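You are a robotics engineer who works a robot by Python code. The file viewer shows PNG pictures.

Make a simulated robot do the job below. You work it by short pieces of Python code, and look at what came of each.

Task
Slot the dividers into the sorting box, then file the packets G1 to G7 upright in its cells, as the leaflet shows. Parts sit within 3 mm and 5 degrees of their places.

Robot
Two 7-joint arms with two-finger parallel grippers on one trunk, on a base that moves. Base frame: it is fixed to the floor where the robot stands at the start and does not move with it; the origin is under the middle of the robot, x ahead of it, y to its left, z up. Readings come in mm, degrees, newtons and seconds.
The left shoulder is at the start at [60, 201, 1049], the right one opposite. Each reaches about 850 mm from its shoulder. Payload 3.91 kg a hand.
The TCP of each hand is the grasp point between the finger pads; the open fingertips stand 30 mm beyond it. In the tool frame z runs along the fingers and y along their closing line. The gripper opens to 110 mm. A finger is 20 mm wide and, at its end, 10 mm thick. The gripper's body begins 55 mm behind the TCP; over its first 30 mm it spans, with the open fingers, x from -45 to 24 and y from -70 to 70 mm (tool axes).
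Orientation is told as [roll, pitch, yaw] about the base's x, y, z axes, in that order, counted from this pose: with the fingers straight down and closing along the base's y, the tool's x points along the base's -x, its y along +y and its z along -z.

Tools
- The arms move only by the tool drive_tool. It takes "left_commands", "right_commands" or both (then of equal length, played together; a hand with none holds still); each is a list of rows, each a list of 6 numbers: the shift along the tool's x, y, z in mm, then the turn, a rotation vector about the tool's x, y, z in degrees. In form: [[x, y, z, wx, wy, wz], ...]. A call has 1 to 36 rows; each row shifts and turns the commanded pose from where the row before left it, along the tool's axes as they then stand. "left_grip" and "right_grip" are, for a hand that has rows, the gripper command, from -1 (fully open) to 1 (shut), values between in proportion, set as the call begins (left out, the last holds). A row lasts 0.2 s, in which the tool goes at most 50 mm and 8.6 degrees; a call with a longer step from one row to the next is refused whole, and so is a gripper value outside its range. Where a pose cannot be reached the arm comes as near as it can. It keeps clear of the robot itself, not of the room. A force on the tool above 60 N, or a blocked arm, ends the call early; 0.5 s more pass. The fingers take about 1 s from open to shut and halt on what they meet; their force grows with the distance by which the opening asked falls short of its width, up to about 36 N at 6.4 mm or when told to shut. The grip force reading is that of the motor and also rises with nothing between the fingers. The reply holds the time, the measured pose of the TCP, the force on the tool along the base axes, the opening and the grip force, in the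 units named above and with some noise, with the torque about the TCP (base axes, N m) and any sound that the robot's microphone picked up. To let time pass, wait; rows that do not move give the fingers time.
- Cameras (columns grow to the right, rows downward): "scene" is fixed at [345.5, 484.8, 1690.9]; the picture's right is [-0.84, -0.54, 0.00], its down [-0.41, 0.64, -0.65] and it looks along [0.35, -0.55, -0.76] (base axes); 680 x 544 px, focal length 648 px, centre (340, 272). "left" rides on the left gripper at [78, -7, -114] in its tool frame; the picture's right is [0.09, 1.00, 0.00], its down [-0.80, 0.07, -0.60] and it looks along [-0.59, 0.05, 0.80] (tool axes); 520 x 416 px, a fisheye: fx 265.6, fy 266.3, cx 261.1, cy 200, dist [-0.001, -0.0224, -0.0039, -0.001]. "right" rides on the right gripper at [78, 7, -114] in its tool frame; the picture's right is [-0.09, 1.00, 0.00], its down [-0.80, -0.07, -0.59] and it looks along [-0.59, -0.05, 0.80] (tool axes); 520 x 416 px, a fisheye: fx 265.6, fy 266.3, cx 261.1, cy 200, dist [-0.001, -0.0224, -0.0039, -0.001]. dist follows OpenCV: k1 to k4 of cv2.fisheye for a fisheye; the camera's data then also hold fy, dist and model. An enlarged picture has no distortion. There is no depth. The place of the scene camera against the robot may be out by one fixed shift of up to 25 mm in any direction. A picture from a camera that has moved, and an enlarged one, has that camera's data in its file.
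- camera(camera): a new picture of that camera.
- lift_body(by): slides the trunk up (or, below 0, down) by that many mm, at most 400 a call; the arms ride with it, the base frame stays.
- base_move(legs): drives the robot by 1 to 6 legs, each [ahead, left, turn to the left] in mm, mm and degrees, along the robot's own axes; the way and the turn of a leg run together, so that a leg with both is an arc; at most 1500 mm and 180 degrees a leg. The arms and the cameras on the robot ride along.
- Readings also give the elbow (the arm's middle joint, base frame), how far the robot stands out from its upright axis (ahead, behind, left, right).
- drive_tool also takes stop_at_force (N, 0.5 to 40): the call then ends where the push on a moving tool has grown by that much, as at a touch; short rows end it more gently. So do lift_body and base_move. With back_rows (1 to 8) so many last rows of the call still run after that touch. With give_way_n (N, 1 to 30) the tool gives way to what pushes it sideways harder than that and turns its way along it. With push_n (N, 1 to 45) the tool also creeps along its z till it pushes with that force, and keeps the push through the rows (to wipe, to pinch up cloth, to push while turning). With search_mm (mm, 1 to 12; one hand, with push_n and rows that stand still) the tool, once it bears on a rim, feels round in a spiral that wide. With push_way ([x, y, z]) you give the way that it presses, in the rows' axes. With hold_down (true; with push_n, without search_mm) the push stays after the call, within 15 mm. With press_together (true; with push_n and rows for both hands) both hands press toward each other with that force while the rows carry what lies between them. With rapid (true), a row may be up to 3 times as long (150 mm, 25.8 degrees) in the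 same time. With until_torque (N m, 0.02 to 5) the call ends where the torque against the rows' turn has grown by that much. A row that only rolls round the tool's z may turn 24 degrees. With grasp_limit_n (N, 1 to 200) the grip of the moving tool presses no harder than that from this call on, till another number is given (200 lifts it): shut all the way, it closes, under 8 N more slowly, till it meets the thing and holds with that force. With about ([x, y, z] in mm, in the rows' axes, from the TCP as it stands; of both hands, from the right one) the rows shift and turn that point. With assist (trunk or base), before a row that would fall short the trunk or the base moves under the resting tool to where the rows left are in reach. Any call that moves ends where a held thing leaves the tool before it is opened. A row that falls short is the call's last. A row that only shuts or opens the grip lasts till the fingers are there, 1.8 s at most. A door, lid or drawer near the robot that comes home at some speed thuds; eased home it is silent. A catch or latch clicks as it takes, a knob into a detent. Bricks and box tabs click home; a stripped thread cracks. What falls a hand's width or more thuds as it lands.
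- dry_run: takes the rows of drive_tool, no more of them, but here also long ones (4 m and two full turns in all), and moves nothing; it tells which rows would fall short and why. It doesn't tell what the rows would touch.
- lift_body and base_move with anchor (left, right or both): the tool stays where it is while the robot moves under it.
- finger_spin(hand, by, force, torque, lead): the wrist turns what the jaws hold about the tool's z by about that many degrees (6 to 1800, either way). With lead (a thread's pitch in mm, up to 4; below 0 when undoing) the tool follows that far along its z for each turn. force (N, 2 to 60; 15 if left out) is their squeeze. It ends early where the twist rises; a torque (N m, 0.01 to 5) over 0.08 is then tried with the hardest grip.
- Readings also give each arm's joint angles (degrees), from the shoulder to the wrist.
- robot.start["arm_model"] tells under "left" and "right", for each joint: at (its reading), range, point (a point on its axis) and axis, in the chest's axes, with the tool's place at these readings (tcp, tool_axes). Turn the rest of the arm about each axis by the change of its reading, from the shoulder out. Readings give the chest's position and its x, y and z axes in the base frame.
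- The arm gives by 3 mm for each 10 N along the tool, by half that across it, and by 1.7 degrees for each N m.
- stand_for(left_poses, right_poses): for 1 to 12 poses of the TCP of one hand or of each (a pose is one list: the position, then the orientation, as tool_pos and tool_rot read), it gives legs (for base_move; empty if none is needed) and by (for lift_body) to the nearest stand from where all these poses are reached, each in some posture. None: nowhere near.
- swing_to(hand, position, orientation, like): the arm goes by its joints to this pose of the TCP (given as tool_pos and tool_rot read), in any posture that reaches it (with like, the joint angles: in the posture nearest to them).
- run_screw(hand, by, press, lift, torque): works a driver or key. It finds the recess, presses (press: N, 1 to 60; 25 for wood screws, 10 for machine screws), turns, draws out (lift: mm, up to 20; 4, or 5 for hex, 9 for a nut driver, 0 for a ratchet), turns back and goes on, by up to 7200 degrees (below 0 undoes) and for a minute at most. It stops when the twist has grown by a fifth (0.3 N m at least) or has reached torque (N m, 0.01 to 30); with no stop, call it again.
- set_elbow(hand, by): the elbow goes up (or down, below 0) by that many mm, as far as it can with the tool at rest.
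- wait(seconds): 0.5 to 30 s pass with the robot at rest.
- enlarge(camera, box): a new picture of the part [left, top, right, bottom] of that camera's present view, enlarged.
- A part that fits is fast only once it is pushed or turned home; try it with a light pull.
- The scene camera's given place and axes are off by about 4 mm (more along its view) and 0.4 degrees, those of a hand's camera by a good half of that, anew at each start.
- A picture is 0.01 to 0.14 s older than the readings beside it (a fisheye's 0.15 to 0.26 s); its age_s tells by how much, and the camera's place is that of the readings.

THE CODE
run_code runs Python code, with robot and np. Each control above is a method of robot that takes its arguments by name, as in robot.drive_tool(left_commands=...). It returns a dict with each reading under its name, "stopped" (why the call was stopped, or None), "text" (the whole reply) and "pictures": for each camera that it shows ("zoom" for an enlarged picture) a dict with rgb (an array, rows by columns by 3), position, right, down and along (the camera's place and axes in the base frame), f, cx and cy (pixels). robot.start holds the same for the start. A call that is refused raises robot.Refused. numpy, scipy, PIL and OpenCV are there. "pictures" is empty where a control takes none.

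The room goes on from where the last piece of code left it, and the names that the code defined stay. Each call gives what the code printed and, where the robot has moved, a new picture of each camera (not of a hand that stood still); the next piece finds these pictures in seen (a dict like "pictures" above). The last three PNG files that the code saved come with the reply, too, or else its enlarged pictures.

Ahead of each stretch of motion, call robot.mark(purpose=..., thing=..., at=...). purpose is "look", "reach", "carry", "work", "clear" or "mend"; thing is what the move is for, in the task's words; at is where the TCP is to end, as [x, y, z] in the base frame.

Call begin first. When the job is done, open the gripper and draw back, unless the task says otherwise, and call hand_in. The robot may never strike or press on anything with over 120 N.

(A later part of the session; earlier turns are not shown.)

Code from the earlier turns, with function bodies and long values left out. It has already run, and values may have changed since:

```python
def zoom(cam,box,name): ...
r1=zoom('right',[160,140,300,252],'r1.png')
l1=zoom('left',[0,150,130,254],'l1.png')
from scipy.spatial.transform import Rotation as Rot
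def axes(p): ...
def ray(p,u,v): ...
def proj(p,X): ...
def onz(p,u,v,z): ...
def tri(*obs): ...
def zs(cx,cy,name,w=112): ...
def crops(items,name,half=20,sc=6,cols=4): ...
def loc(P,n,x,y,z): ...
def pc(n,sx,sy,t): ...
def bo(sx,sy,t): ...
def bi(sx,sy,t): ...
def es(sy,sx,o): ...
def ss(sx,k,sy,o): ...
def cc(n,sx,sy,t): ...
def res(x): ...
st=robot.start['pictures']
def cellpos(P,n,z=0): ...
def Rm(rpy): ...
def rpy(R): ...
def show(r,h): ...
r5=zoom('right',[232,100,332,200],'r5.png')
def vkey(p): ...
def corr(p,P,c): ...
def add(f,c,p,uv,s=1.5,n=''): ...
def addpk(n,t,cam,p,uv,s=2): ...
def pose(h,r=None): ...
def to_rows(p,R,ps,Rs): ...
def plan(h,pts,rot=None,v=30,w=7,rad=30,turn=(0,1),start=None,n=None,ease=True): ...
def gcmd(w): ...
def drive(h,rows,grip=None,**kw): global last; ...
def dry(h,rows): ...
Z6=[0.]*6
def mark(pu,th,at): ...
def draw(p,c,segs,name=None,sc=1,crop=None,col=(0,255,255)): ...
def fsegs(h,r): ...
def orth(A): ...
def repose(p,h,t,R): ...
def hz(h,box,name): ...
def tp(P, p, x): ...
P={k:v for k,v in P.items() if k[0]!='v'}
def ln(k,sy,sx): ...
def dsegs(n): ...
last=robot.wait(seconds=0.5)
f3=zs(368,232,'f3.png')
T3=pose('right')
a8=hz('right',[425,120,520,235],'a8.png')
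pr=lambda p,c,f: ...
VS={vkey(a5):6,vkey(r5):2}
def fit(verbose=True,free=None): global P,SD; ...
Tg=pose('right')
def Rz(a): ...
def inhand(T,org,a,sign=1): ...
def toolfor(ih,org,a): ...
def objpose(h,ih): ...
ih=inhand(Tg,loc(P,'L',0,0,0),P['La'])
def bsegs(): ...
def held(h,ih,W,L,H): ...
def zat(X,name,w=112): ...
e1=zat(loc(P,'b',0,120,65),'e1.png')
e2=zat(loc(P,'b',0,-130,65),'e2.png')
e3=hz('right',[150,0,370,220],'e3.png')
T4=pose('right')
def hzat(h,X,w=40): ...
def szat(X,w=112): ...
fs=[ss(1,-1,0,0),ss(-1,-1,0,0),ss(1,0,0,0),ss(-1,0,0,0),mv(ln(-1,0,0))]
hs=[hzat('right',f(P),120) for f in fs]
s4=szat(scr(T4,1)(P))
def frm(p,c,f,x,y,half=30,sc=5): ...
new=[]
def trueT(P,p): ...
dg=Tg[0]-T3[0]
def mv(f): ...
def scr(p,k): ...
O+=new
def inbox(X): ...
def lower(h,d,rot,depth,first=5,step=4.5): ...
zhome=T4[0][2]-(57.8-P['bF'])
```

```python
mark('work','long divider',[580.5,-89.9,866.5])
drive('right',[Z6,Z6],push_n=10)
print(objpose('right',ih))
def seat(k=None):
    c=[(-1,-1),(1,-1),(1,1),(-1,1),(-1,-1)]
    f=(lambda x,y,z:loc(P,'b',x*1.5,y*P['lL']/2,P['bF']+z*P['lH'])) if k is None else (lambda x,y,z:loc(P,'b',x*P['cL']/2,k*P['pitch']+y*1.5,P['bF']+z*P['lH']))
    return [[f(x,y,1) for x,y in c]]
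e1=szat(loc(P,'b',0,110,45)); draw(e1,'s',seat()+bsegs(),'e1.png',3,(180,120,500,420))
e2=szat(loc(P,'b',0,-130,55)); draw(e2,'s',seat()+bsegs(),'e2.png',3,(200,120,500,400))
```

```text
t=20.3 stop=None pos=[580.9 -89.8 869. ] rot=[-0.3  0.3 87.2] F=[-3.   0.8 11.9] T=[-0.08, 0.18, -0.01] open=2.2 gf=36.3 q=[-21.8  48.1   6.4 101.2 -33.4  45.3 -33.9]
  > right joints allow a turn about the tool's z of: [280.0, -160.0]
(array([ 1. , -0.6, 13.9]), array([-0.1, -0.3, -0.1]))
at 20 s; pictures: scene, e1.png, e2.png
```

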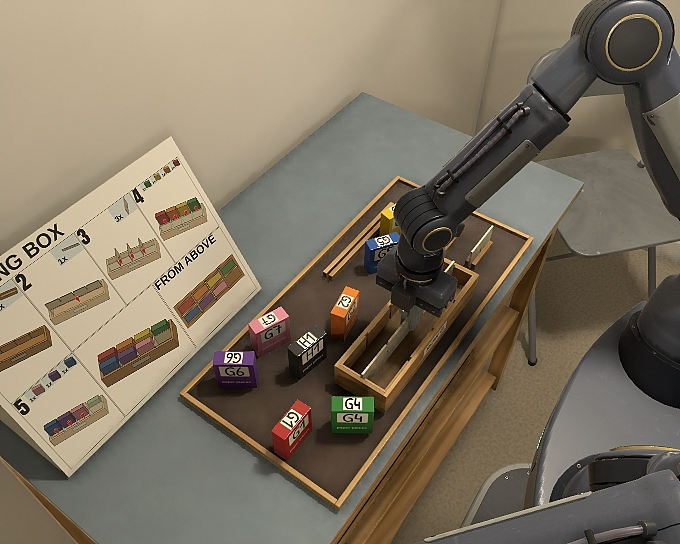

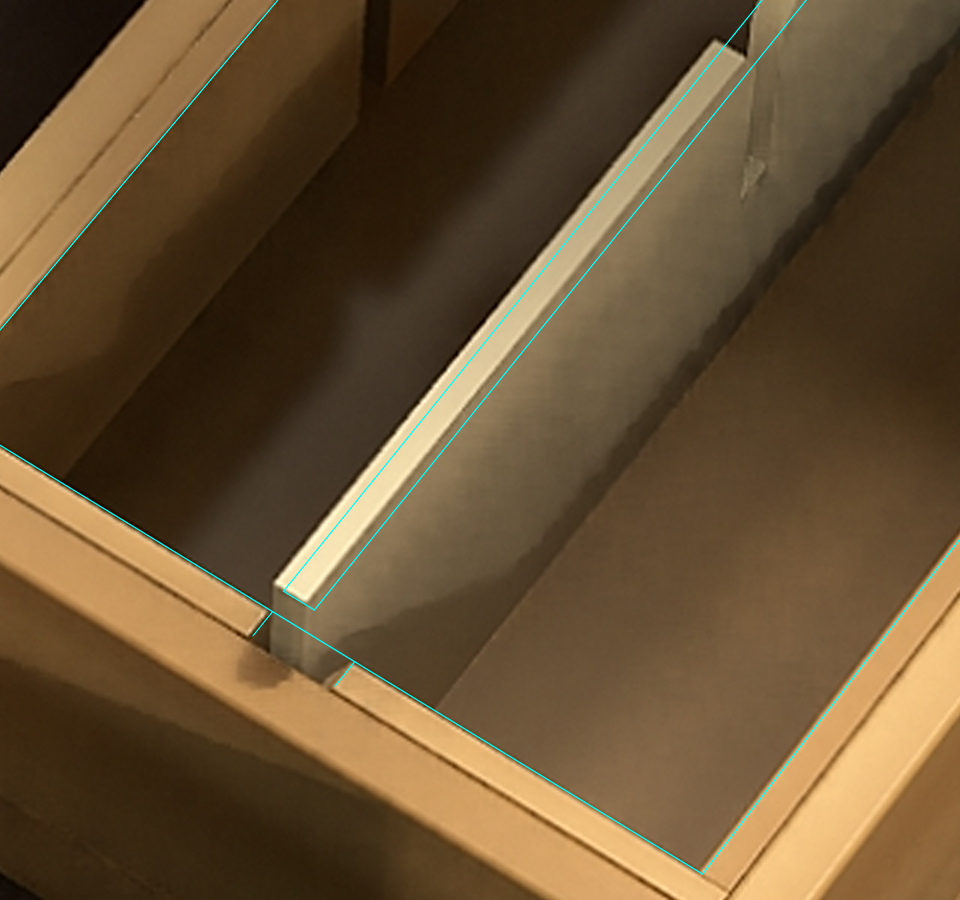

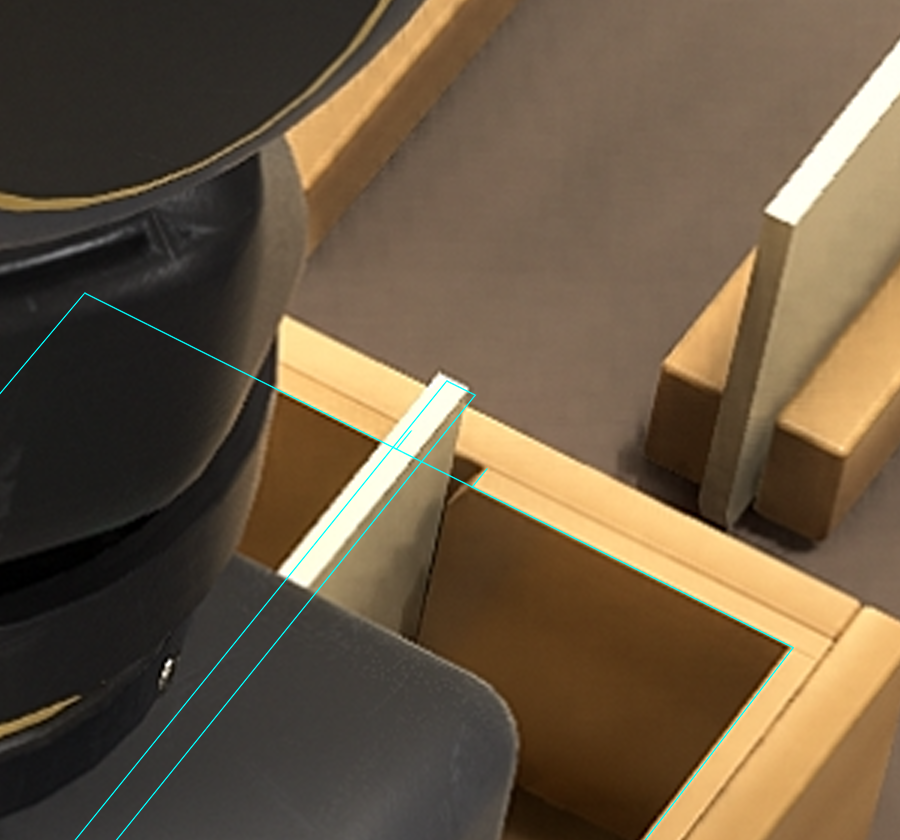

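```python
mark('clear','long divider',pose('right')[0]+[0,0,55])
drive('right',[Z6],gcmd(20))
OFF=17
def reachC(n):
    tgt=loc(P,n,0,-OFF,52); t0=pose('right')[0]; zt=P['z0']+128
    rows=plan('right',[[t0[0],t0[1],zt],[tgt[0],tgt[1],zt],tgt],[0,0,P[n+'a']+90],v=30,rad=28,turn=(.18,.78),w=8)
    mark('reach','cross divider',tgt)
    drive('right',rows+[Z6]*3); print(tgt)
    t,R=pose('right'); print('in tool',R.T@(loc(P,n,0,0,0)-t))
    g=hz('right',[180,60,340,240],'g.png'); draw(g,'r',dsegs(n),'g.png',2); return g
g1=reachC('C1')
e1=szat(loc(P,'b',0,0,45),170); draw(e1,'s',seat()+bsegs(),'e1.png',2)
```

```text
t=22.1 stop=None pos=[581.  -88.3 868.2] rot=[-0.2  0.4 87.2] F=[ 0.6 -0.2  0.2] T=[0.0, 0.02, 0.03] open=20.4 gf=0.1 q=[-22.   48.1   6.4 101.3 -33.3  45.4 -33.8]
  > right joints allow a turn about the tool's z of: [280.0, -160.0]
t=25.8 stop=None pos=[ 558.3 -332.1  850.5] rot=[ 0.  -0.1 87.6] F=[-0.3 -0.6  0.4] T=[-0.03, -0.04, -0.02] open=20.4 gf=0.3 q=[  8.6  32.    0.3 115.  -35.7  35.6 -66.2]
  > right joints allow a turn about the tool's z of: [320.0, -120.0]
[ 558.7 -331.   856.2]
in tool [-18.1  -0.4  46.4]
at 26 s; pictures: scene, right, g.png, e1.png
```

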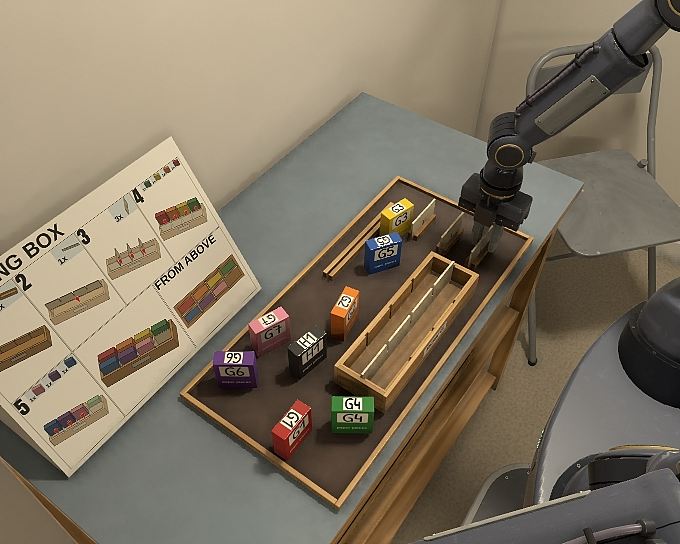

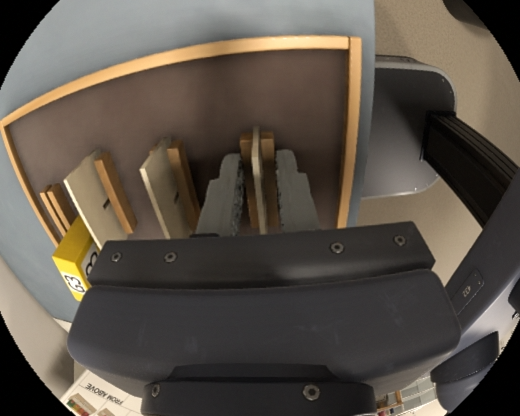

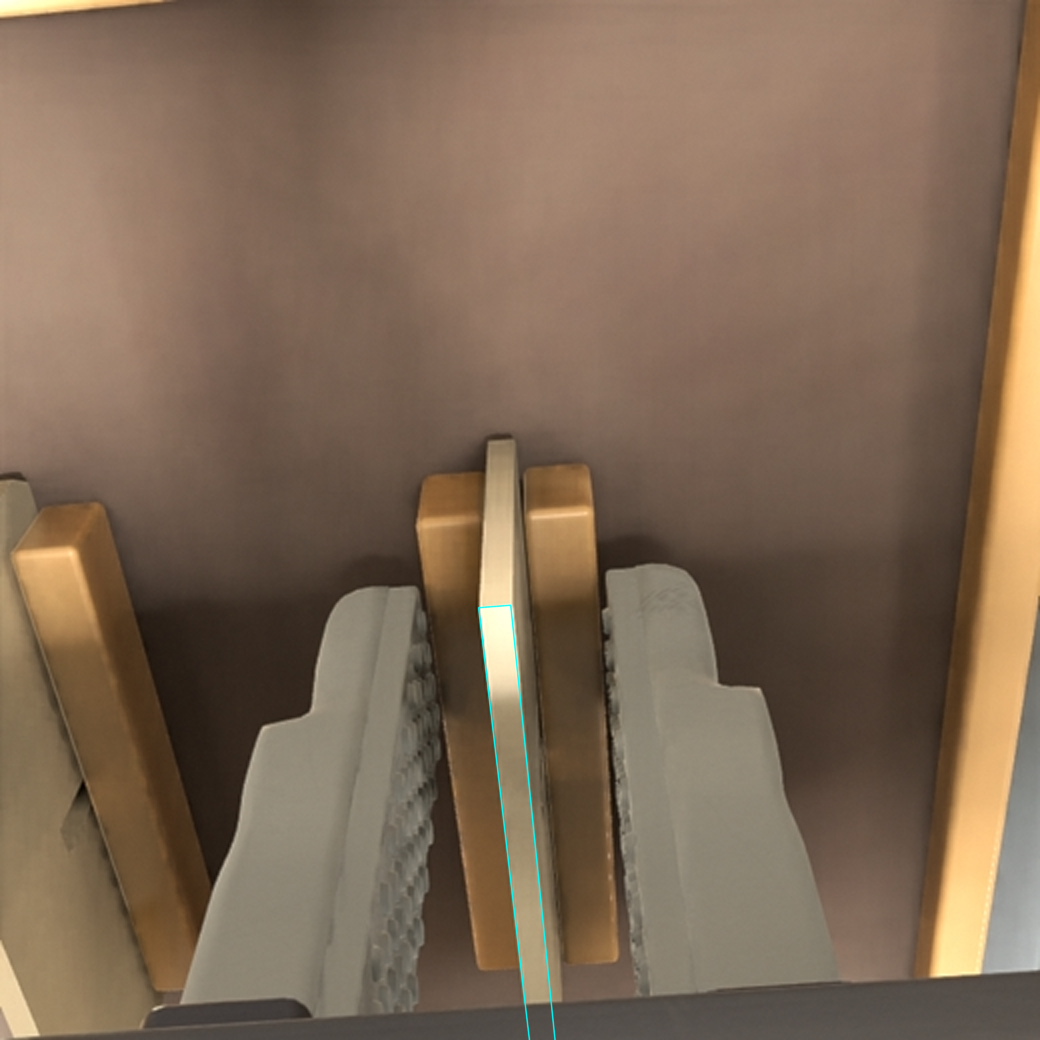

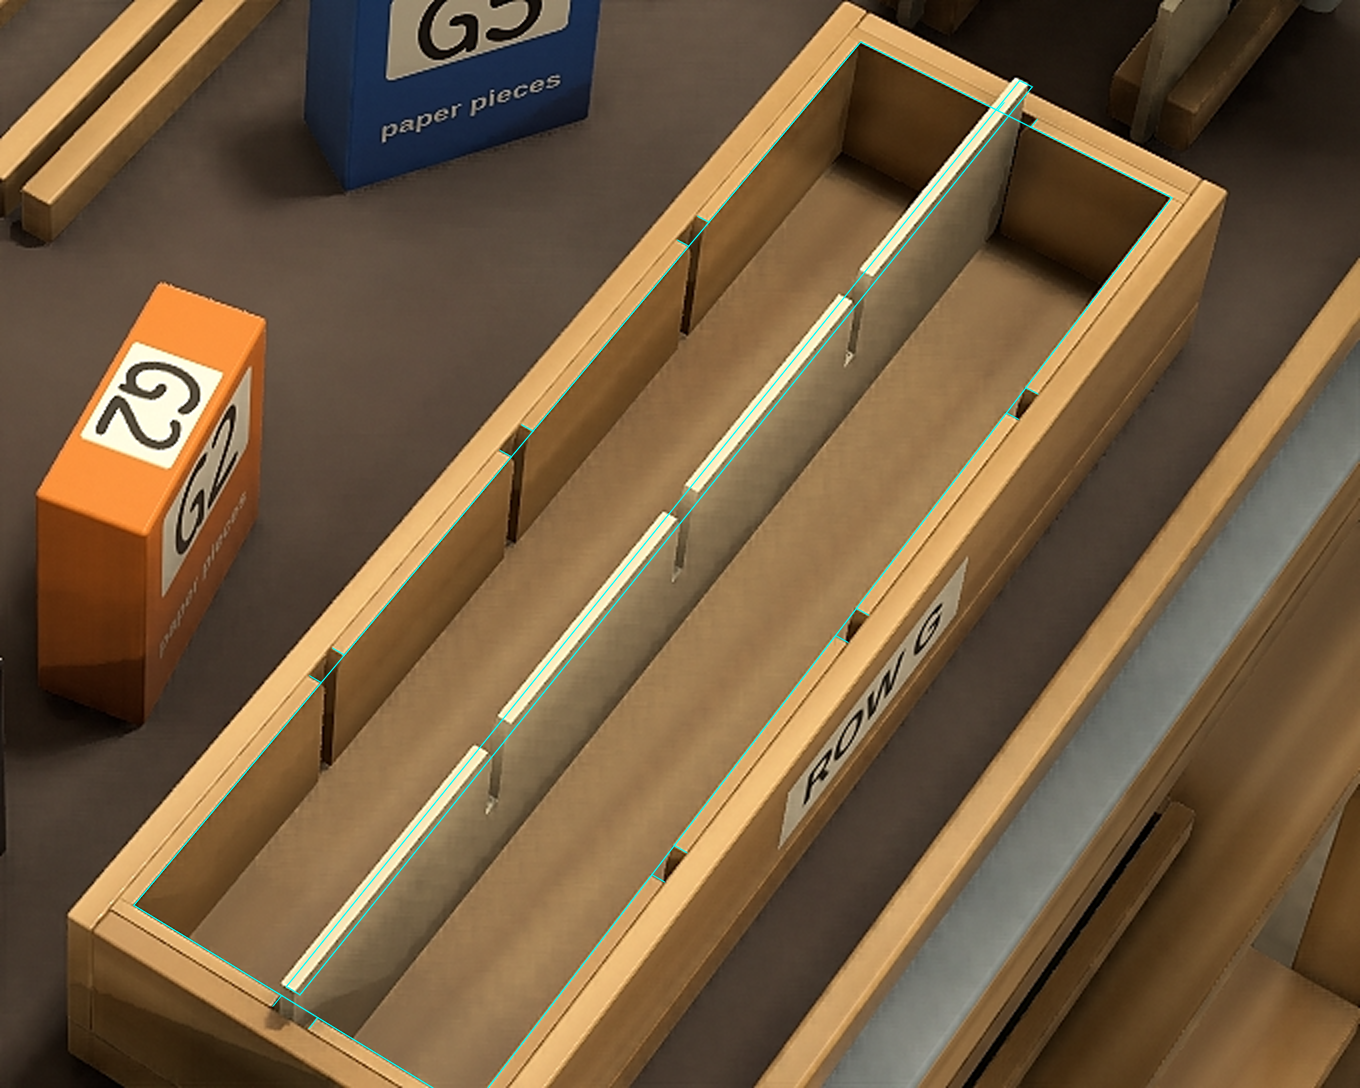

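```python
def carryC(n,k):
    global ih,Tg
    drive('right',[Z6],1.0); Tg=pose('right')
    assert 1<last['right_opening']<4
    ih=inhand(Tg,loc(P,n,0,0,0),P[n+'a']); print(ih[0])
    tgt,Rt=toolfor(ih,loc(P,'b',0,k*P['pitch'],64),P['ba']-90); t0=Tg[0]
    rows=plan('right',[t0+[0,0,100],[tgt[0],tgt[1],t0[2]+100],tgt],Rt,v=30,w=8,rad=25,turn=(.2,.92))
    mark('carry','cross divider',toolfor(ih,loc(P,'b',0,k*P['pitch'],P['bF']),P['ba']-90)[0])
    drive('right',rows+[Z6]*3); print(len(rows),objpose('right',ih))
def lookC(k):
    global e1,e3
    sg=held('right',ih,3,P['cL'],P['cH'])+bsegs()
    e1=szat(loc(P,'b',0,k*68,65)); draw(e1,'s',sg,'e1.png',2,(100,20,580,450))
    e3=hz('right',[190,100,330,240],'e3.png'); draw(e3,'r',sg+seat(),'e3.png',2)
carryC('C1',1); lookC(1)
```

```text
t=26.8 stop=None pos=[ 558.8 -332.3  850.4] rot=[ 0.  -0.1 87.6] F=[ 1.5 -0.5  2.7] T=[-0.03, -0.07, 0.04] open=1.9 gf=35.7 q=[  8.6  32.    0.2 114.9 -35.8  35.6 -66.2]
  > right joints allow a turn about the tool's z of: [320.0, -120.0]
[-18.3   0.   46.3]
t=31.3 stop=None pos=[565.6 -19.8 914.1] rot=[ 0.  -0.3 -2.8] F=[ 0.4 -0.9 -0.6] T=[-0.03, 0.02, -0.03] open=1.9 gf=36.0 q=[-40.5  47.8  -5.2  95.  -16.   50.4  51. ]
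  > right joints allow a turn about the tool's z of: [180.0, -260.0]
19 (array([ 0.7, 69.2, 63.8]), array([  0.2,   0. , -90.1]))
at 31 s; pictures: scene, right, e1.png, e3.png
```

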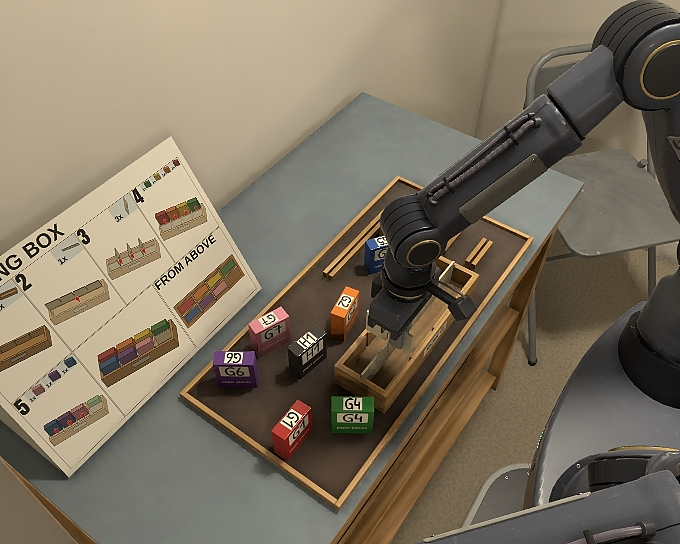

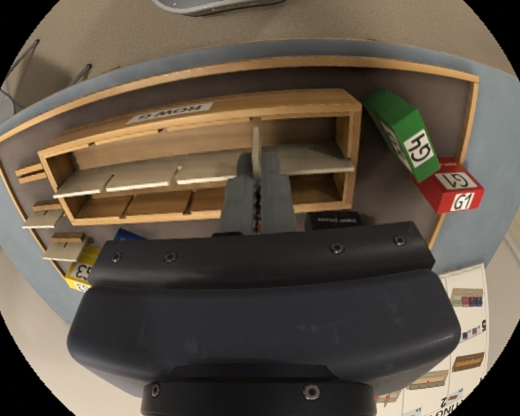

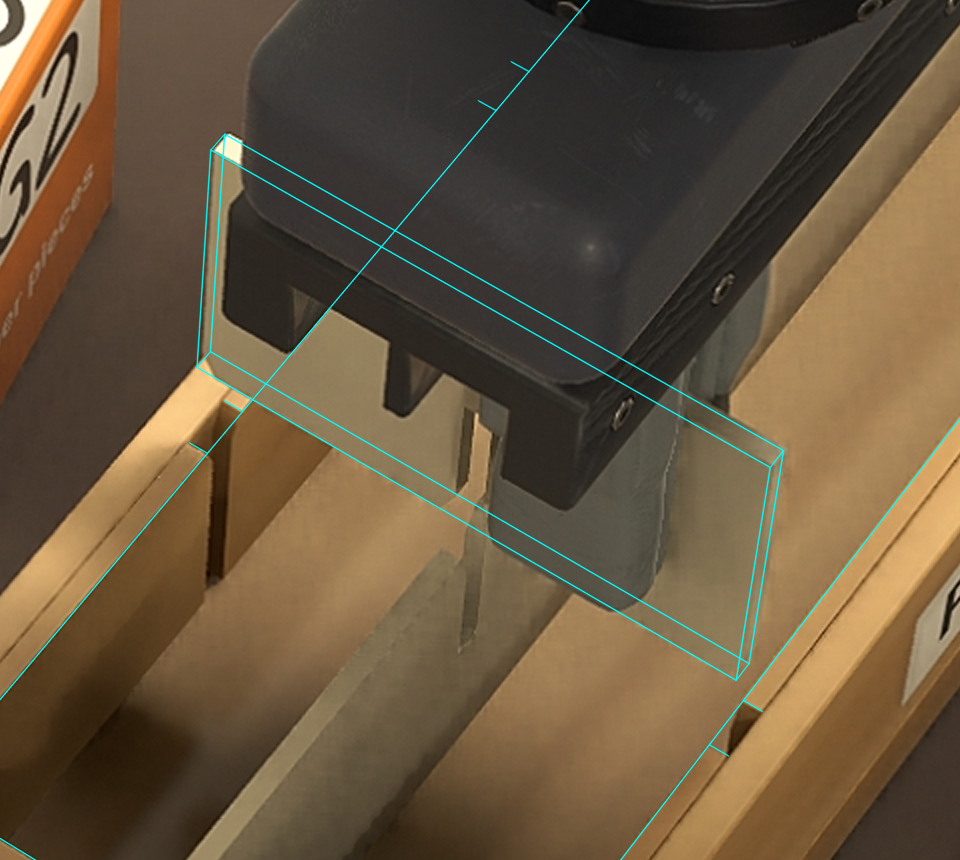

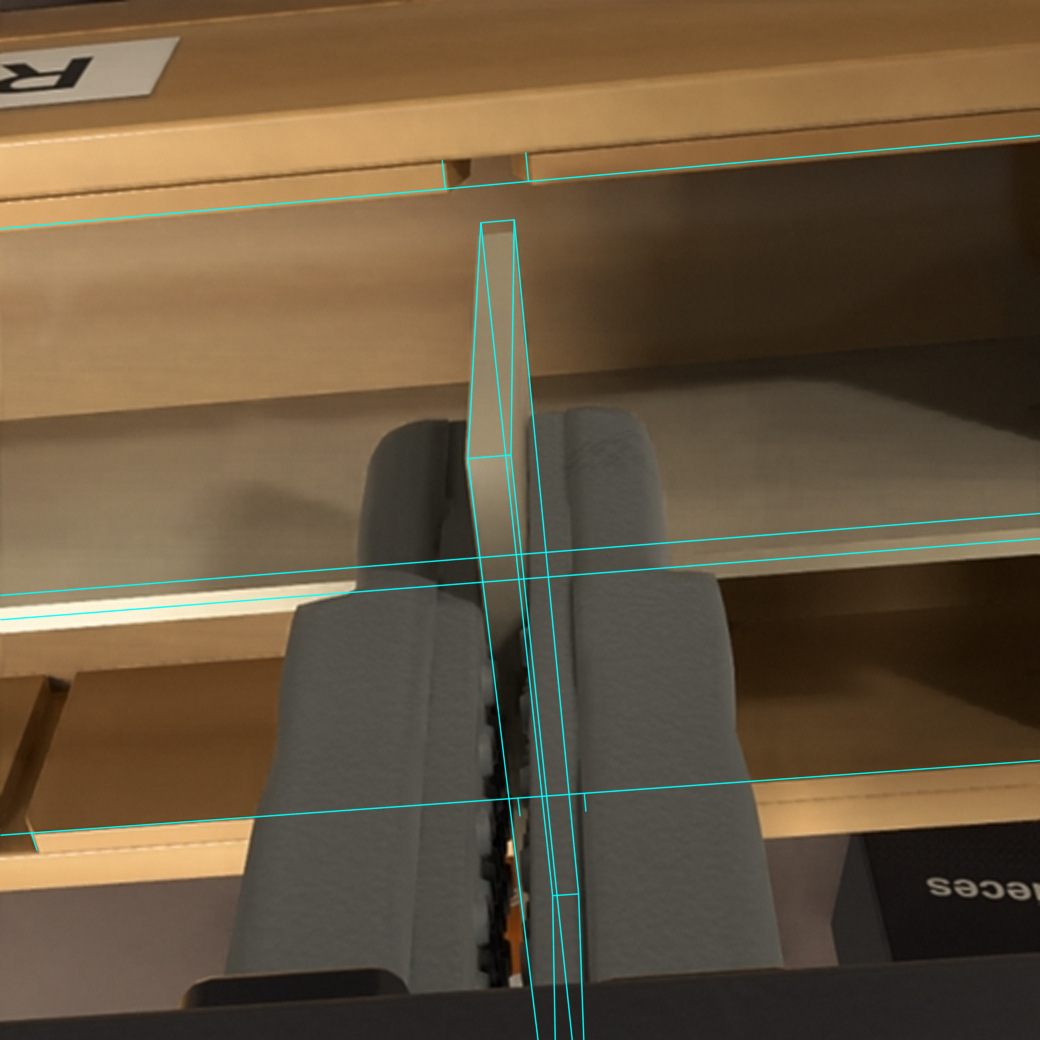

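```python
def insertC(k,dx=0.2,dy=0.1):
    o,e=objpose('right',ih)
    drive('right',lower('right',(dx-o[0],k*P['pitch']+dy-o[1]),(-e[0],-e[1],-90-e[2]) if False else (e[1]*-1,e[0],-90-e[2]),o[2]-P['bF']+3,first=5),stop_at_force=8)
    print(objpose('right',ih))
def tilt(h,ih,yaw):
    t,R=pose(h); B=Rz(P['ba'])
    return np.degrees(Rot.from_matrix(B.T@R@ih[1]@Rz(yaw).T).as_rotvec())
def insertC(k,dx=0.2,dy=0.1):
    o,_=objpose('right',ih); e=tilt('right',ih,-90)
    t1,_=toolfor(ih,loc(P,'b',dx,k*P['pitch']+dy,o[2]),P['ba']-90); d=Rz(P['ba']).T@(t1-pose('right')[0]); print(d,e)
    drive('right',lower('right',d,-e,o[2]-P['bF']+3,first=5),stop_at_force=8)
    print(objpose('right',ih))
insertC(1)
```

```text
[-0.3 -1.2  0.1] [-0.  -0.2 -0.1]
t=34.5 stop=stopped in row 12 (right hand): the force on the tool changed by as much as was asked; the commanded pose now lies on the row's line, as far along as the tool got pos=[565.2 -21.8 865. ] rot=[-0.1  0.3 -2.8] F=[ 0.  -0.4  0. ] T=[-0.02, 0.01, -0.02] open=1.9 gf=36.2 q=[-39.   53.7  -6.   95.9 -16.6  43.7  51.1]
  > right joints allow a turn about the tool's z of: [180.0, -260.0]
  > stopped in row 12 (right hand): the force on the tool changed by as much as was asked; the commanded pose now lies on the row's line, as far along as the tool got
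(array([-0.1, 67.1, 14.5]), array([ -0.4,  -0.1, -90.1]))
at 34 s; pictures: scene, right
```

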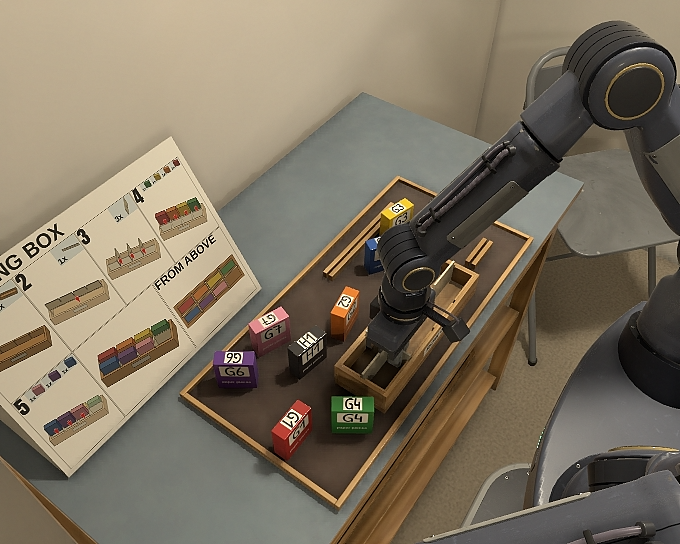

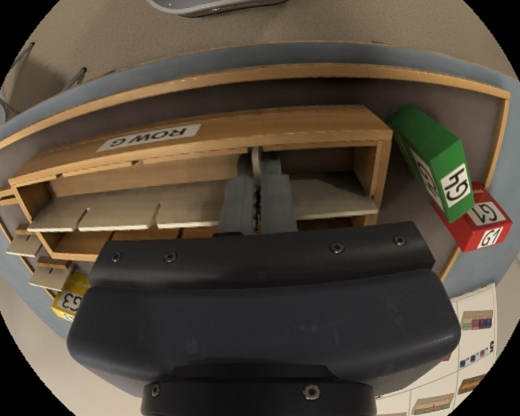

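```python
P['bF']=13.8
mark('clear','cross divider',pose('right')[0]+[0,0,60])
drive('right',[Z6],gcmd(20))
g2=reachC('C2')
e1=szat(loc(P,'b',0,68,50)); draw(e1,'s',seat()+seat(1)+bsegs(),'e1.png',2,(100,60,580,480))
```

```text
t=35.0 stop=None pos=[564.1 -20.9 863.8] rot=[-0.2  0.3 -2.8] F=[0.2 0.2 0.8] T=[0.0, -0.03, -0.01] open=20.2 gf=0.1 q=[-39.1  53.7  -6.   96.1 -16.6  43.6  51.2]
  > right joints allow a turn about the tool's z of: [180.0, -260.0]
t=40.3 stop=None pos=[ 620.2 -335.2  856.5] rot=[ 0.2 -0.3 86.9] F=[0.7 0.7 0.7] T=[0.01, 0.0, -0.04] open=20.2 gf=0.0 q=[ 11.7  37.7   5.9 101.4 -34.6  44.1 -68.1]
  > right joints allow a turn about the tool's z of: [320.0, -120.0]
[ 618.5 -333.8  856.2]
in tool [-18.    1.7  52.4]
at 40 s; pictures: scene, right, g.png, e1.png
```

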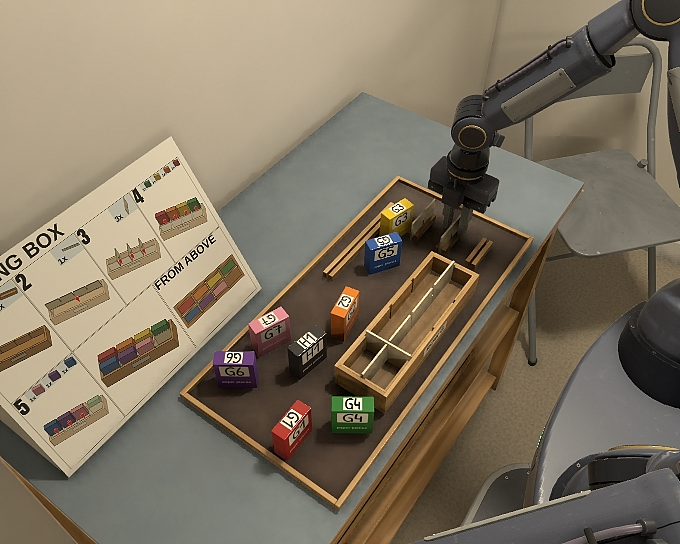

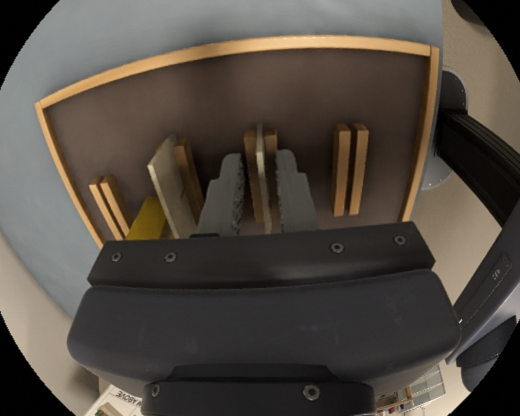

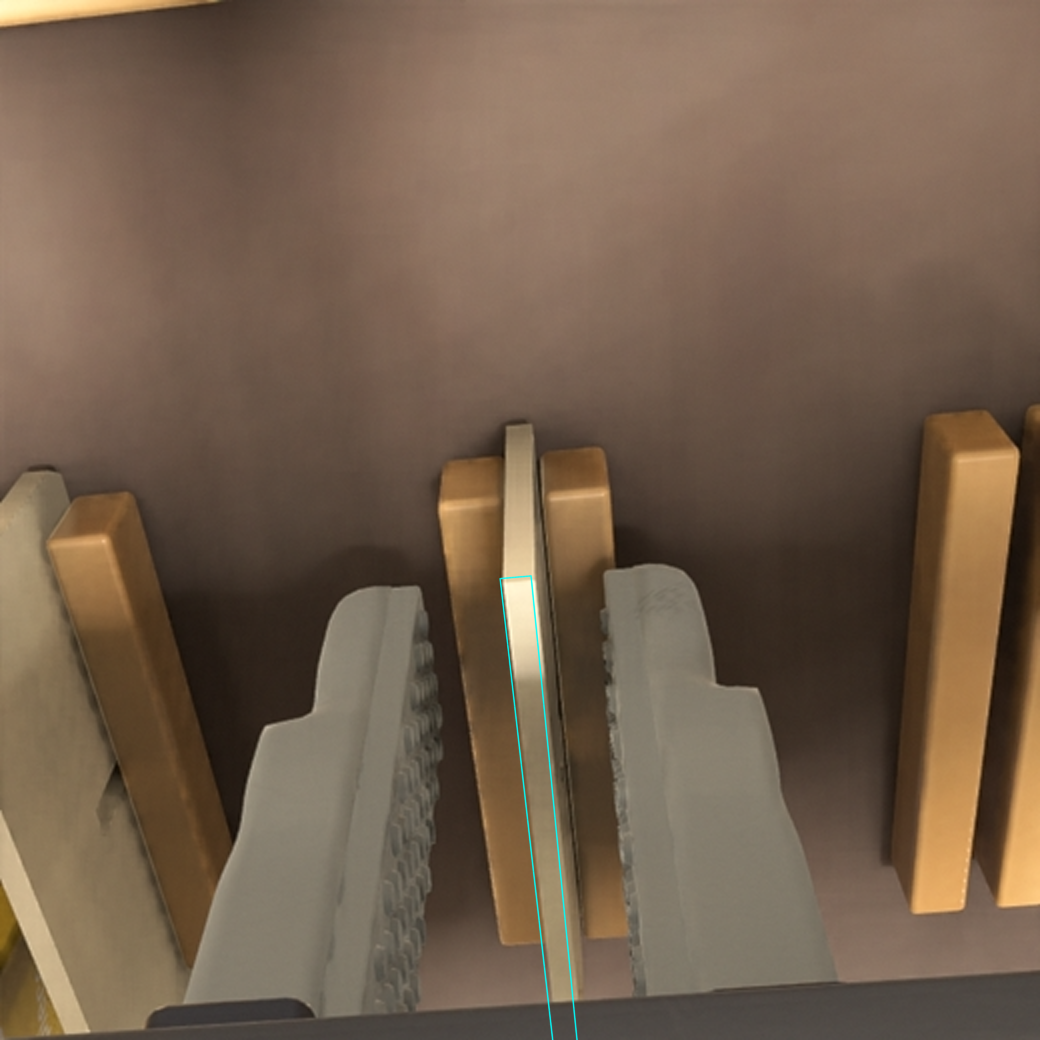

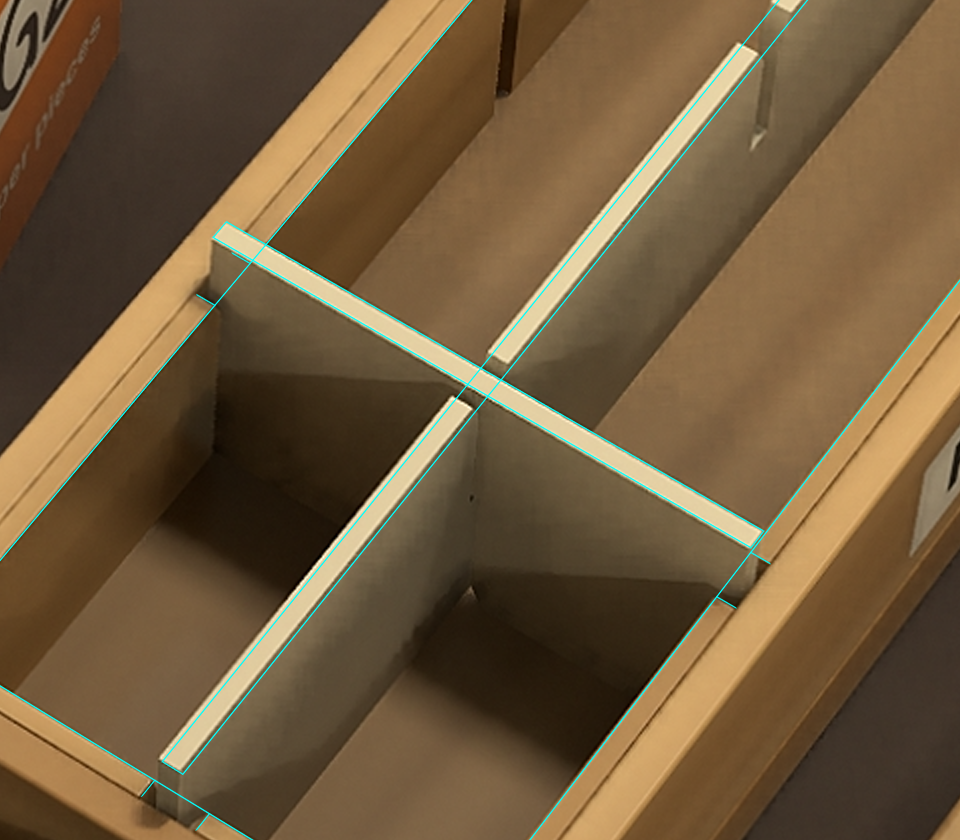

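```python
def carryC(n,k):
    global ih,Tg
    t,R=pose('right'); y=float((R.T@(loc(P,n,0,0,30)-t))[1])
    drive('right',[[0,y,0,0,0,0]]+[Z6]*3 if abs(y)>.7 else [Z6],1.0); Tg=pose('right')
    assert 1<last['right_opening']<4
    ih=inhand(Tg,loc(P,n,0,0,0),P[n+'a']); print(ih[0])
    tgt,Rt=toolfor(ih,loc(P,'b',0,k*P['pitch'],65),P['ba']-90); t0=Tg[0]
    rows=plan('right',[t0+[0,0,100],[tgt[0],tgt[1],t0[2]+100],tgt],Rt,v=30,w=8,rad=25,turn=(.25,.92))
    mark('carry','cross divider',toolfor(ih,loc(P,'b',0,k*P['pitch'],P['bF']),P['ba']-90)[0])
    drive('right',rows+[Z6]*3); print(len(rows),objpose('right',ih))
carryC('C2',0); lookC(0)
```

```text
t=41.2 stop=None pos=[ 619.7 -335.   855.4] rot=[ 0.2 -0.2 87.3] F=[-1.7  0.1 -0.6] T=[0.01, 0.05, -0.01] open=2.1 gf=35.6 q=[ 11.8  37.7   5.9 101.6 -34.7  44.1 -68.4]
  > right joints allow a turn about the tool's z of: [320.0, -120.0]
[-17.9   0.   51.3]
t=45.9 stop=None pos=[561.3 -87.8 920.5] rot=[ 0.1 -0.4 -2.9] F=[-0.3  0.   0. ] T=[-0.01, 0.03, -0.01] open=2.1 gf=35.7 q=[-33.4  39.9  -4.4 103.9 -19.9  47.7  47.5]
  > right joints allow a turn about the tool's z of: [190.0, -250.0]
20 (array([-0.6,  1.2, 65.2]), array([  0.2,   0.1, -90.2]))
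at 46 s; pictures: scene, right, e1.png, e3.png
```

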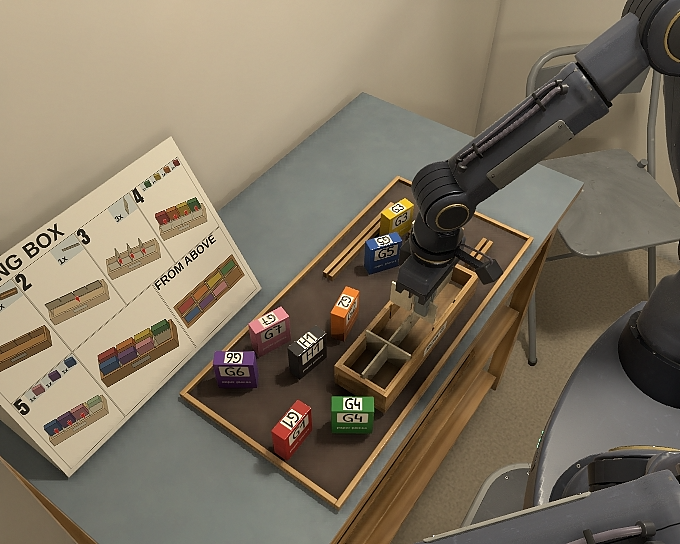

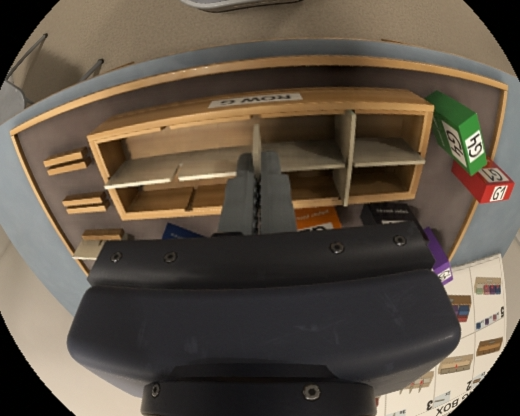

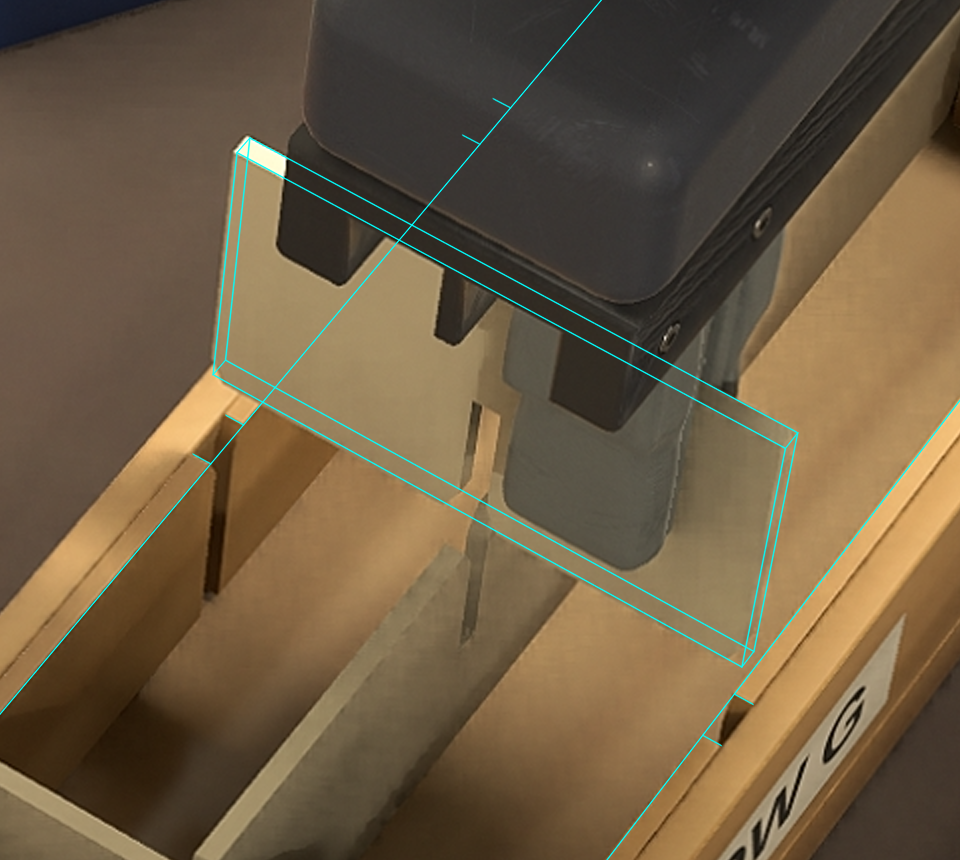

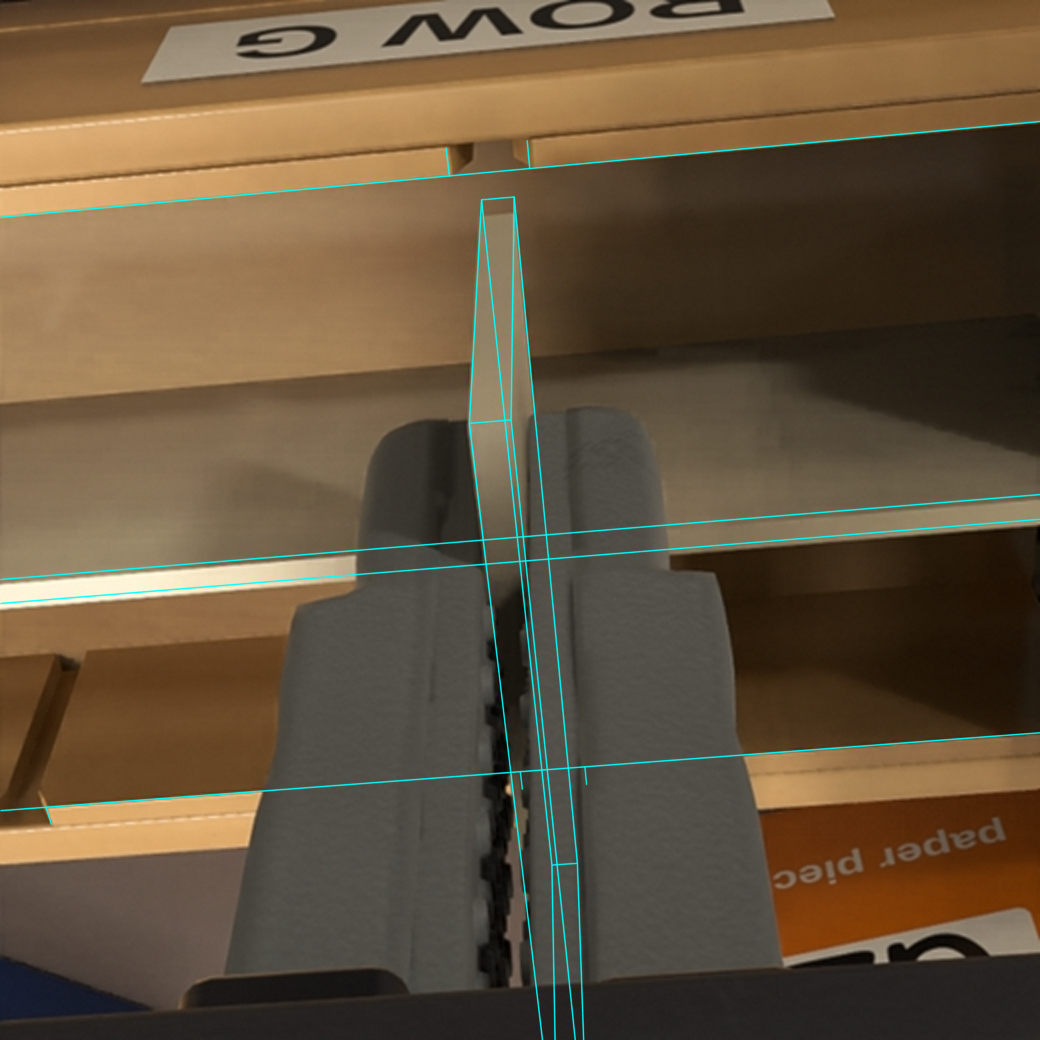

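```python
def insertC(k,dx=0.3,dy=0.5):
    o,_=objpose('right',ih); e=tilt('right',ih,-90); d=(dx-o[0],k*P['pitch']+dy-o[1]); print(d,e)
    drive('right',lower('right',d,-e*[.5,0,1],o[2]-P['bF']+4,first=5),stop_at_force=8)
    print(objpose('right',ih))
insertC(0)
```

```text
(np.float64(0.9066945805637743), np.float64(-0.6734543989714337)) [ 0.1 -0.2 -0.2]
t=49.1 stop=stopped in row 13 (right hand): the force on the tool changed by as much as was asked; the commanded pose now lies on the row's line, as far along as the tool got pos=[562.3 -88.8 869.2] rot=[ 0.  -0.4 -2.9] F=[ 0.  -0.2  0.7] T=[0.0, -0.01, -0.01] open=2.1 gf=36.3 q=[-32.4  46.3  -6.  105.2 -21.4  39.9  48.5]
  > right joints allow a turn about the tool's z of: [190.0, -250.0]
  > stopped in row 13 (right hand): the force on the tool changed by as much as was asked; the commanded pose now lies on the row's line, as far along as the tool got
(array([ 0.4,  0.1, 13.9]), array([  0.2,   0. , -90.2]))
at 49 s; pictures: scene, right
```

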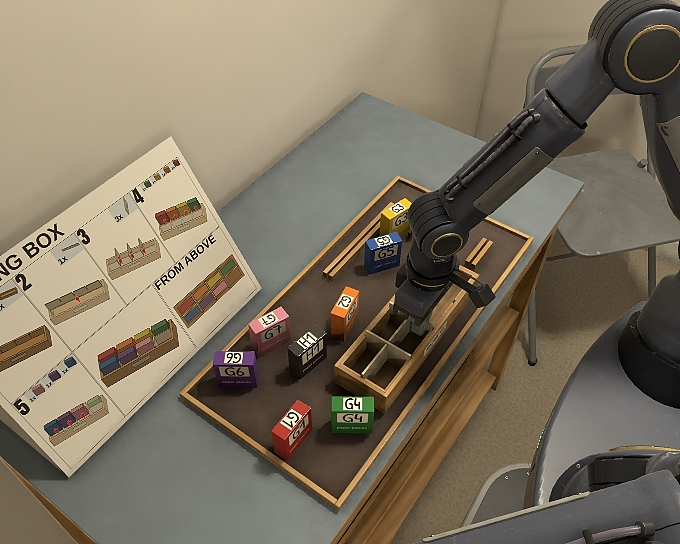

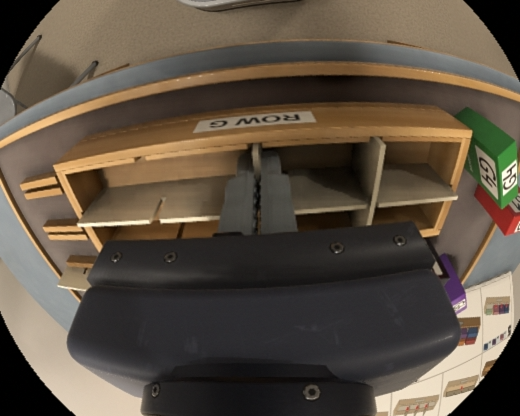

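```python
mark('clear','cross divider',pose('right')[0]+[0,0,60])
drive('right',[Z6],gcmd(20))
def reachC(n,bias=(0,0,0)):
    tgt=loc(P,n,0,-OFF,52)+bias; t0=pose('right')[0]; zt=P['z0']+130
    rows=plan('right',[[t0[0],t0[1],zt],[tgt[0],tgt[1],zt],tgt],[0,0,P[n+'a']+90],v=30,rad=28,turn=(.15,.82),w=8)
    mark('reach','cross divider',tgt)
    drive('right',rows+[Z6]*3); print(tgt)
    t,R=pose('right'); print('in tool',R.T@(loc(P,n,0,0,0)-t))
    g=hz('right',[180,60,340,240],'g.png'); draw(g,'r',dsegs(n),'g.png',2); return g
g3=reachC('C3',(-.7,0,0))
e1=szat(loc(P,'b',0,0,50)); draw(e1,'s',seat()+seat(0)+bsegs(),'e1.png',2,(100,60,580,480))
```

```text
t=50.0 stop=None pos=[561.7 -89.6 869.2] rot=[-0.2 -0.3 -2.8] F=[ 0.  -0.3 -0.2] T=[-0.01, 0.0, -0.04] open=20.2 gf=0.1 q=[-32.3  46.2  -6.  105.3 -21.4  39.9  48.5]
  > right joints allow a turn about the tool's z of: [190.0, -250.0]
t=54.7 stop=None pos=[ 678.  -336.8  856.4] rot=[ 0.1 -0.1 87. ] F=[0.2 0.9 0.2] T=[0.0, -0.02, 0.04] open=20.2 gf=0.1 q=[ 12.8  44.7   9.4  87.6 -34.6  51.3 -70.5]
  > right joints allow a turn about the tool's z of: [310.0, -120.0]
[ 677.8 -336.7  856.2]
in tool [-17.   -0.5  52.3]
at 55 s; pictures: scene, right, g.png, e1.png
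```

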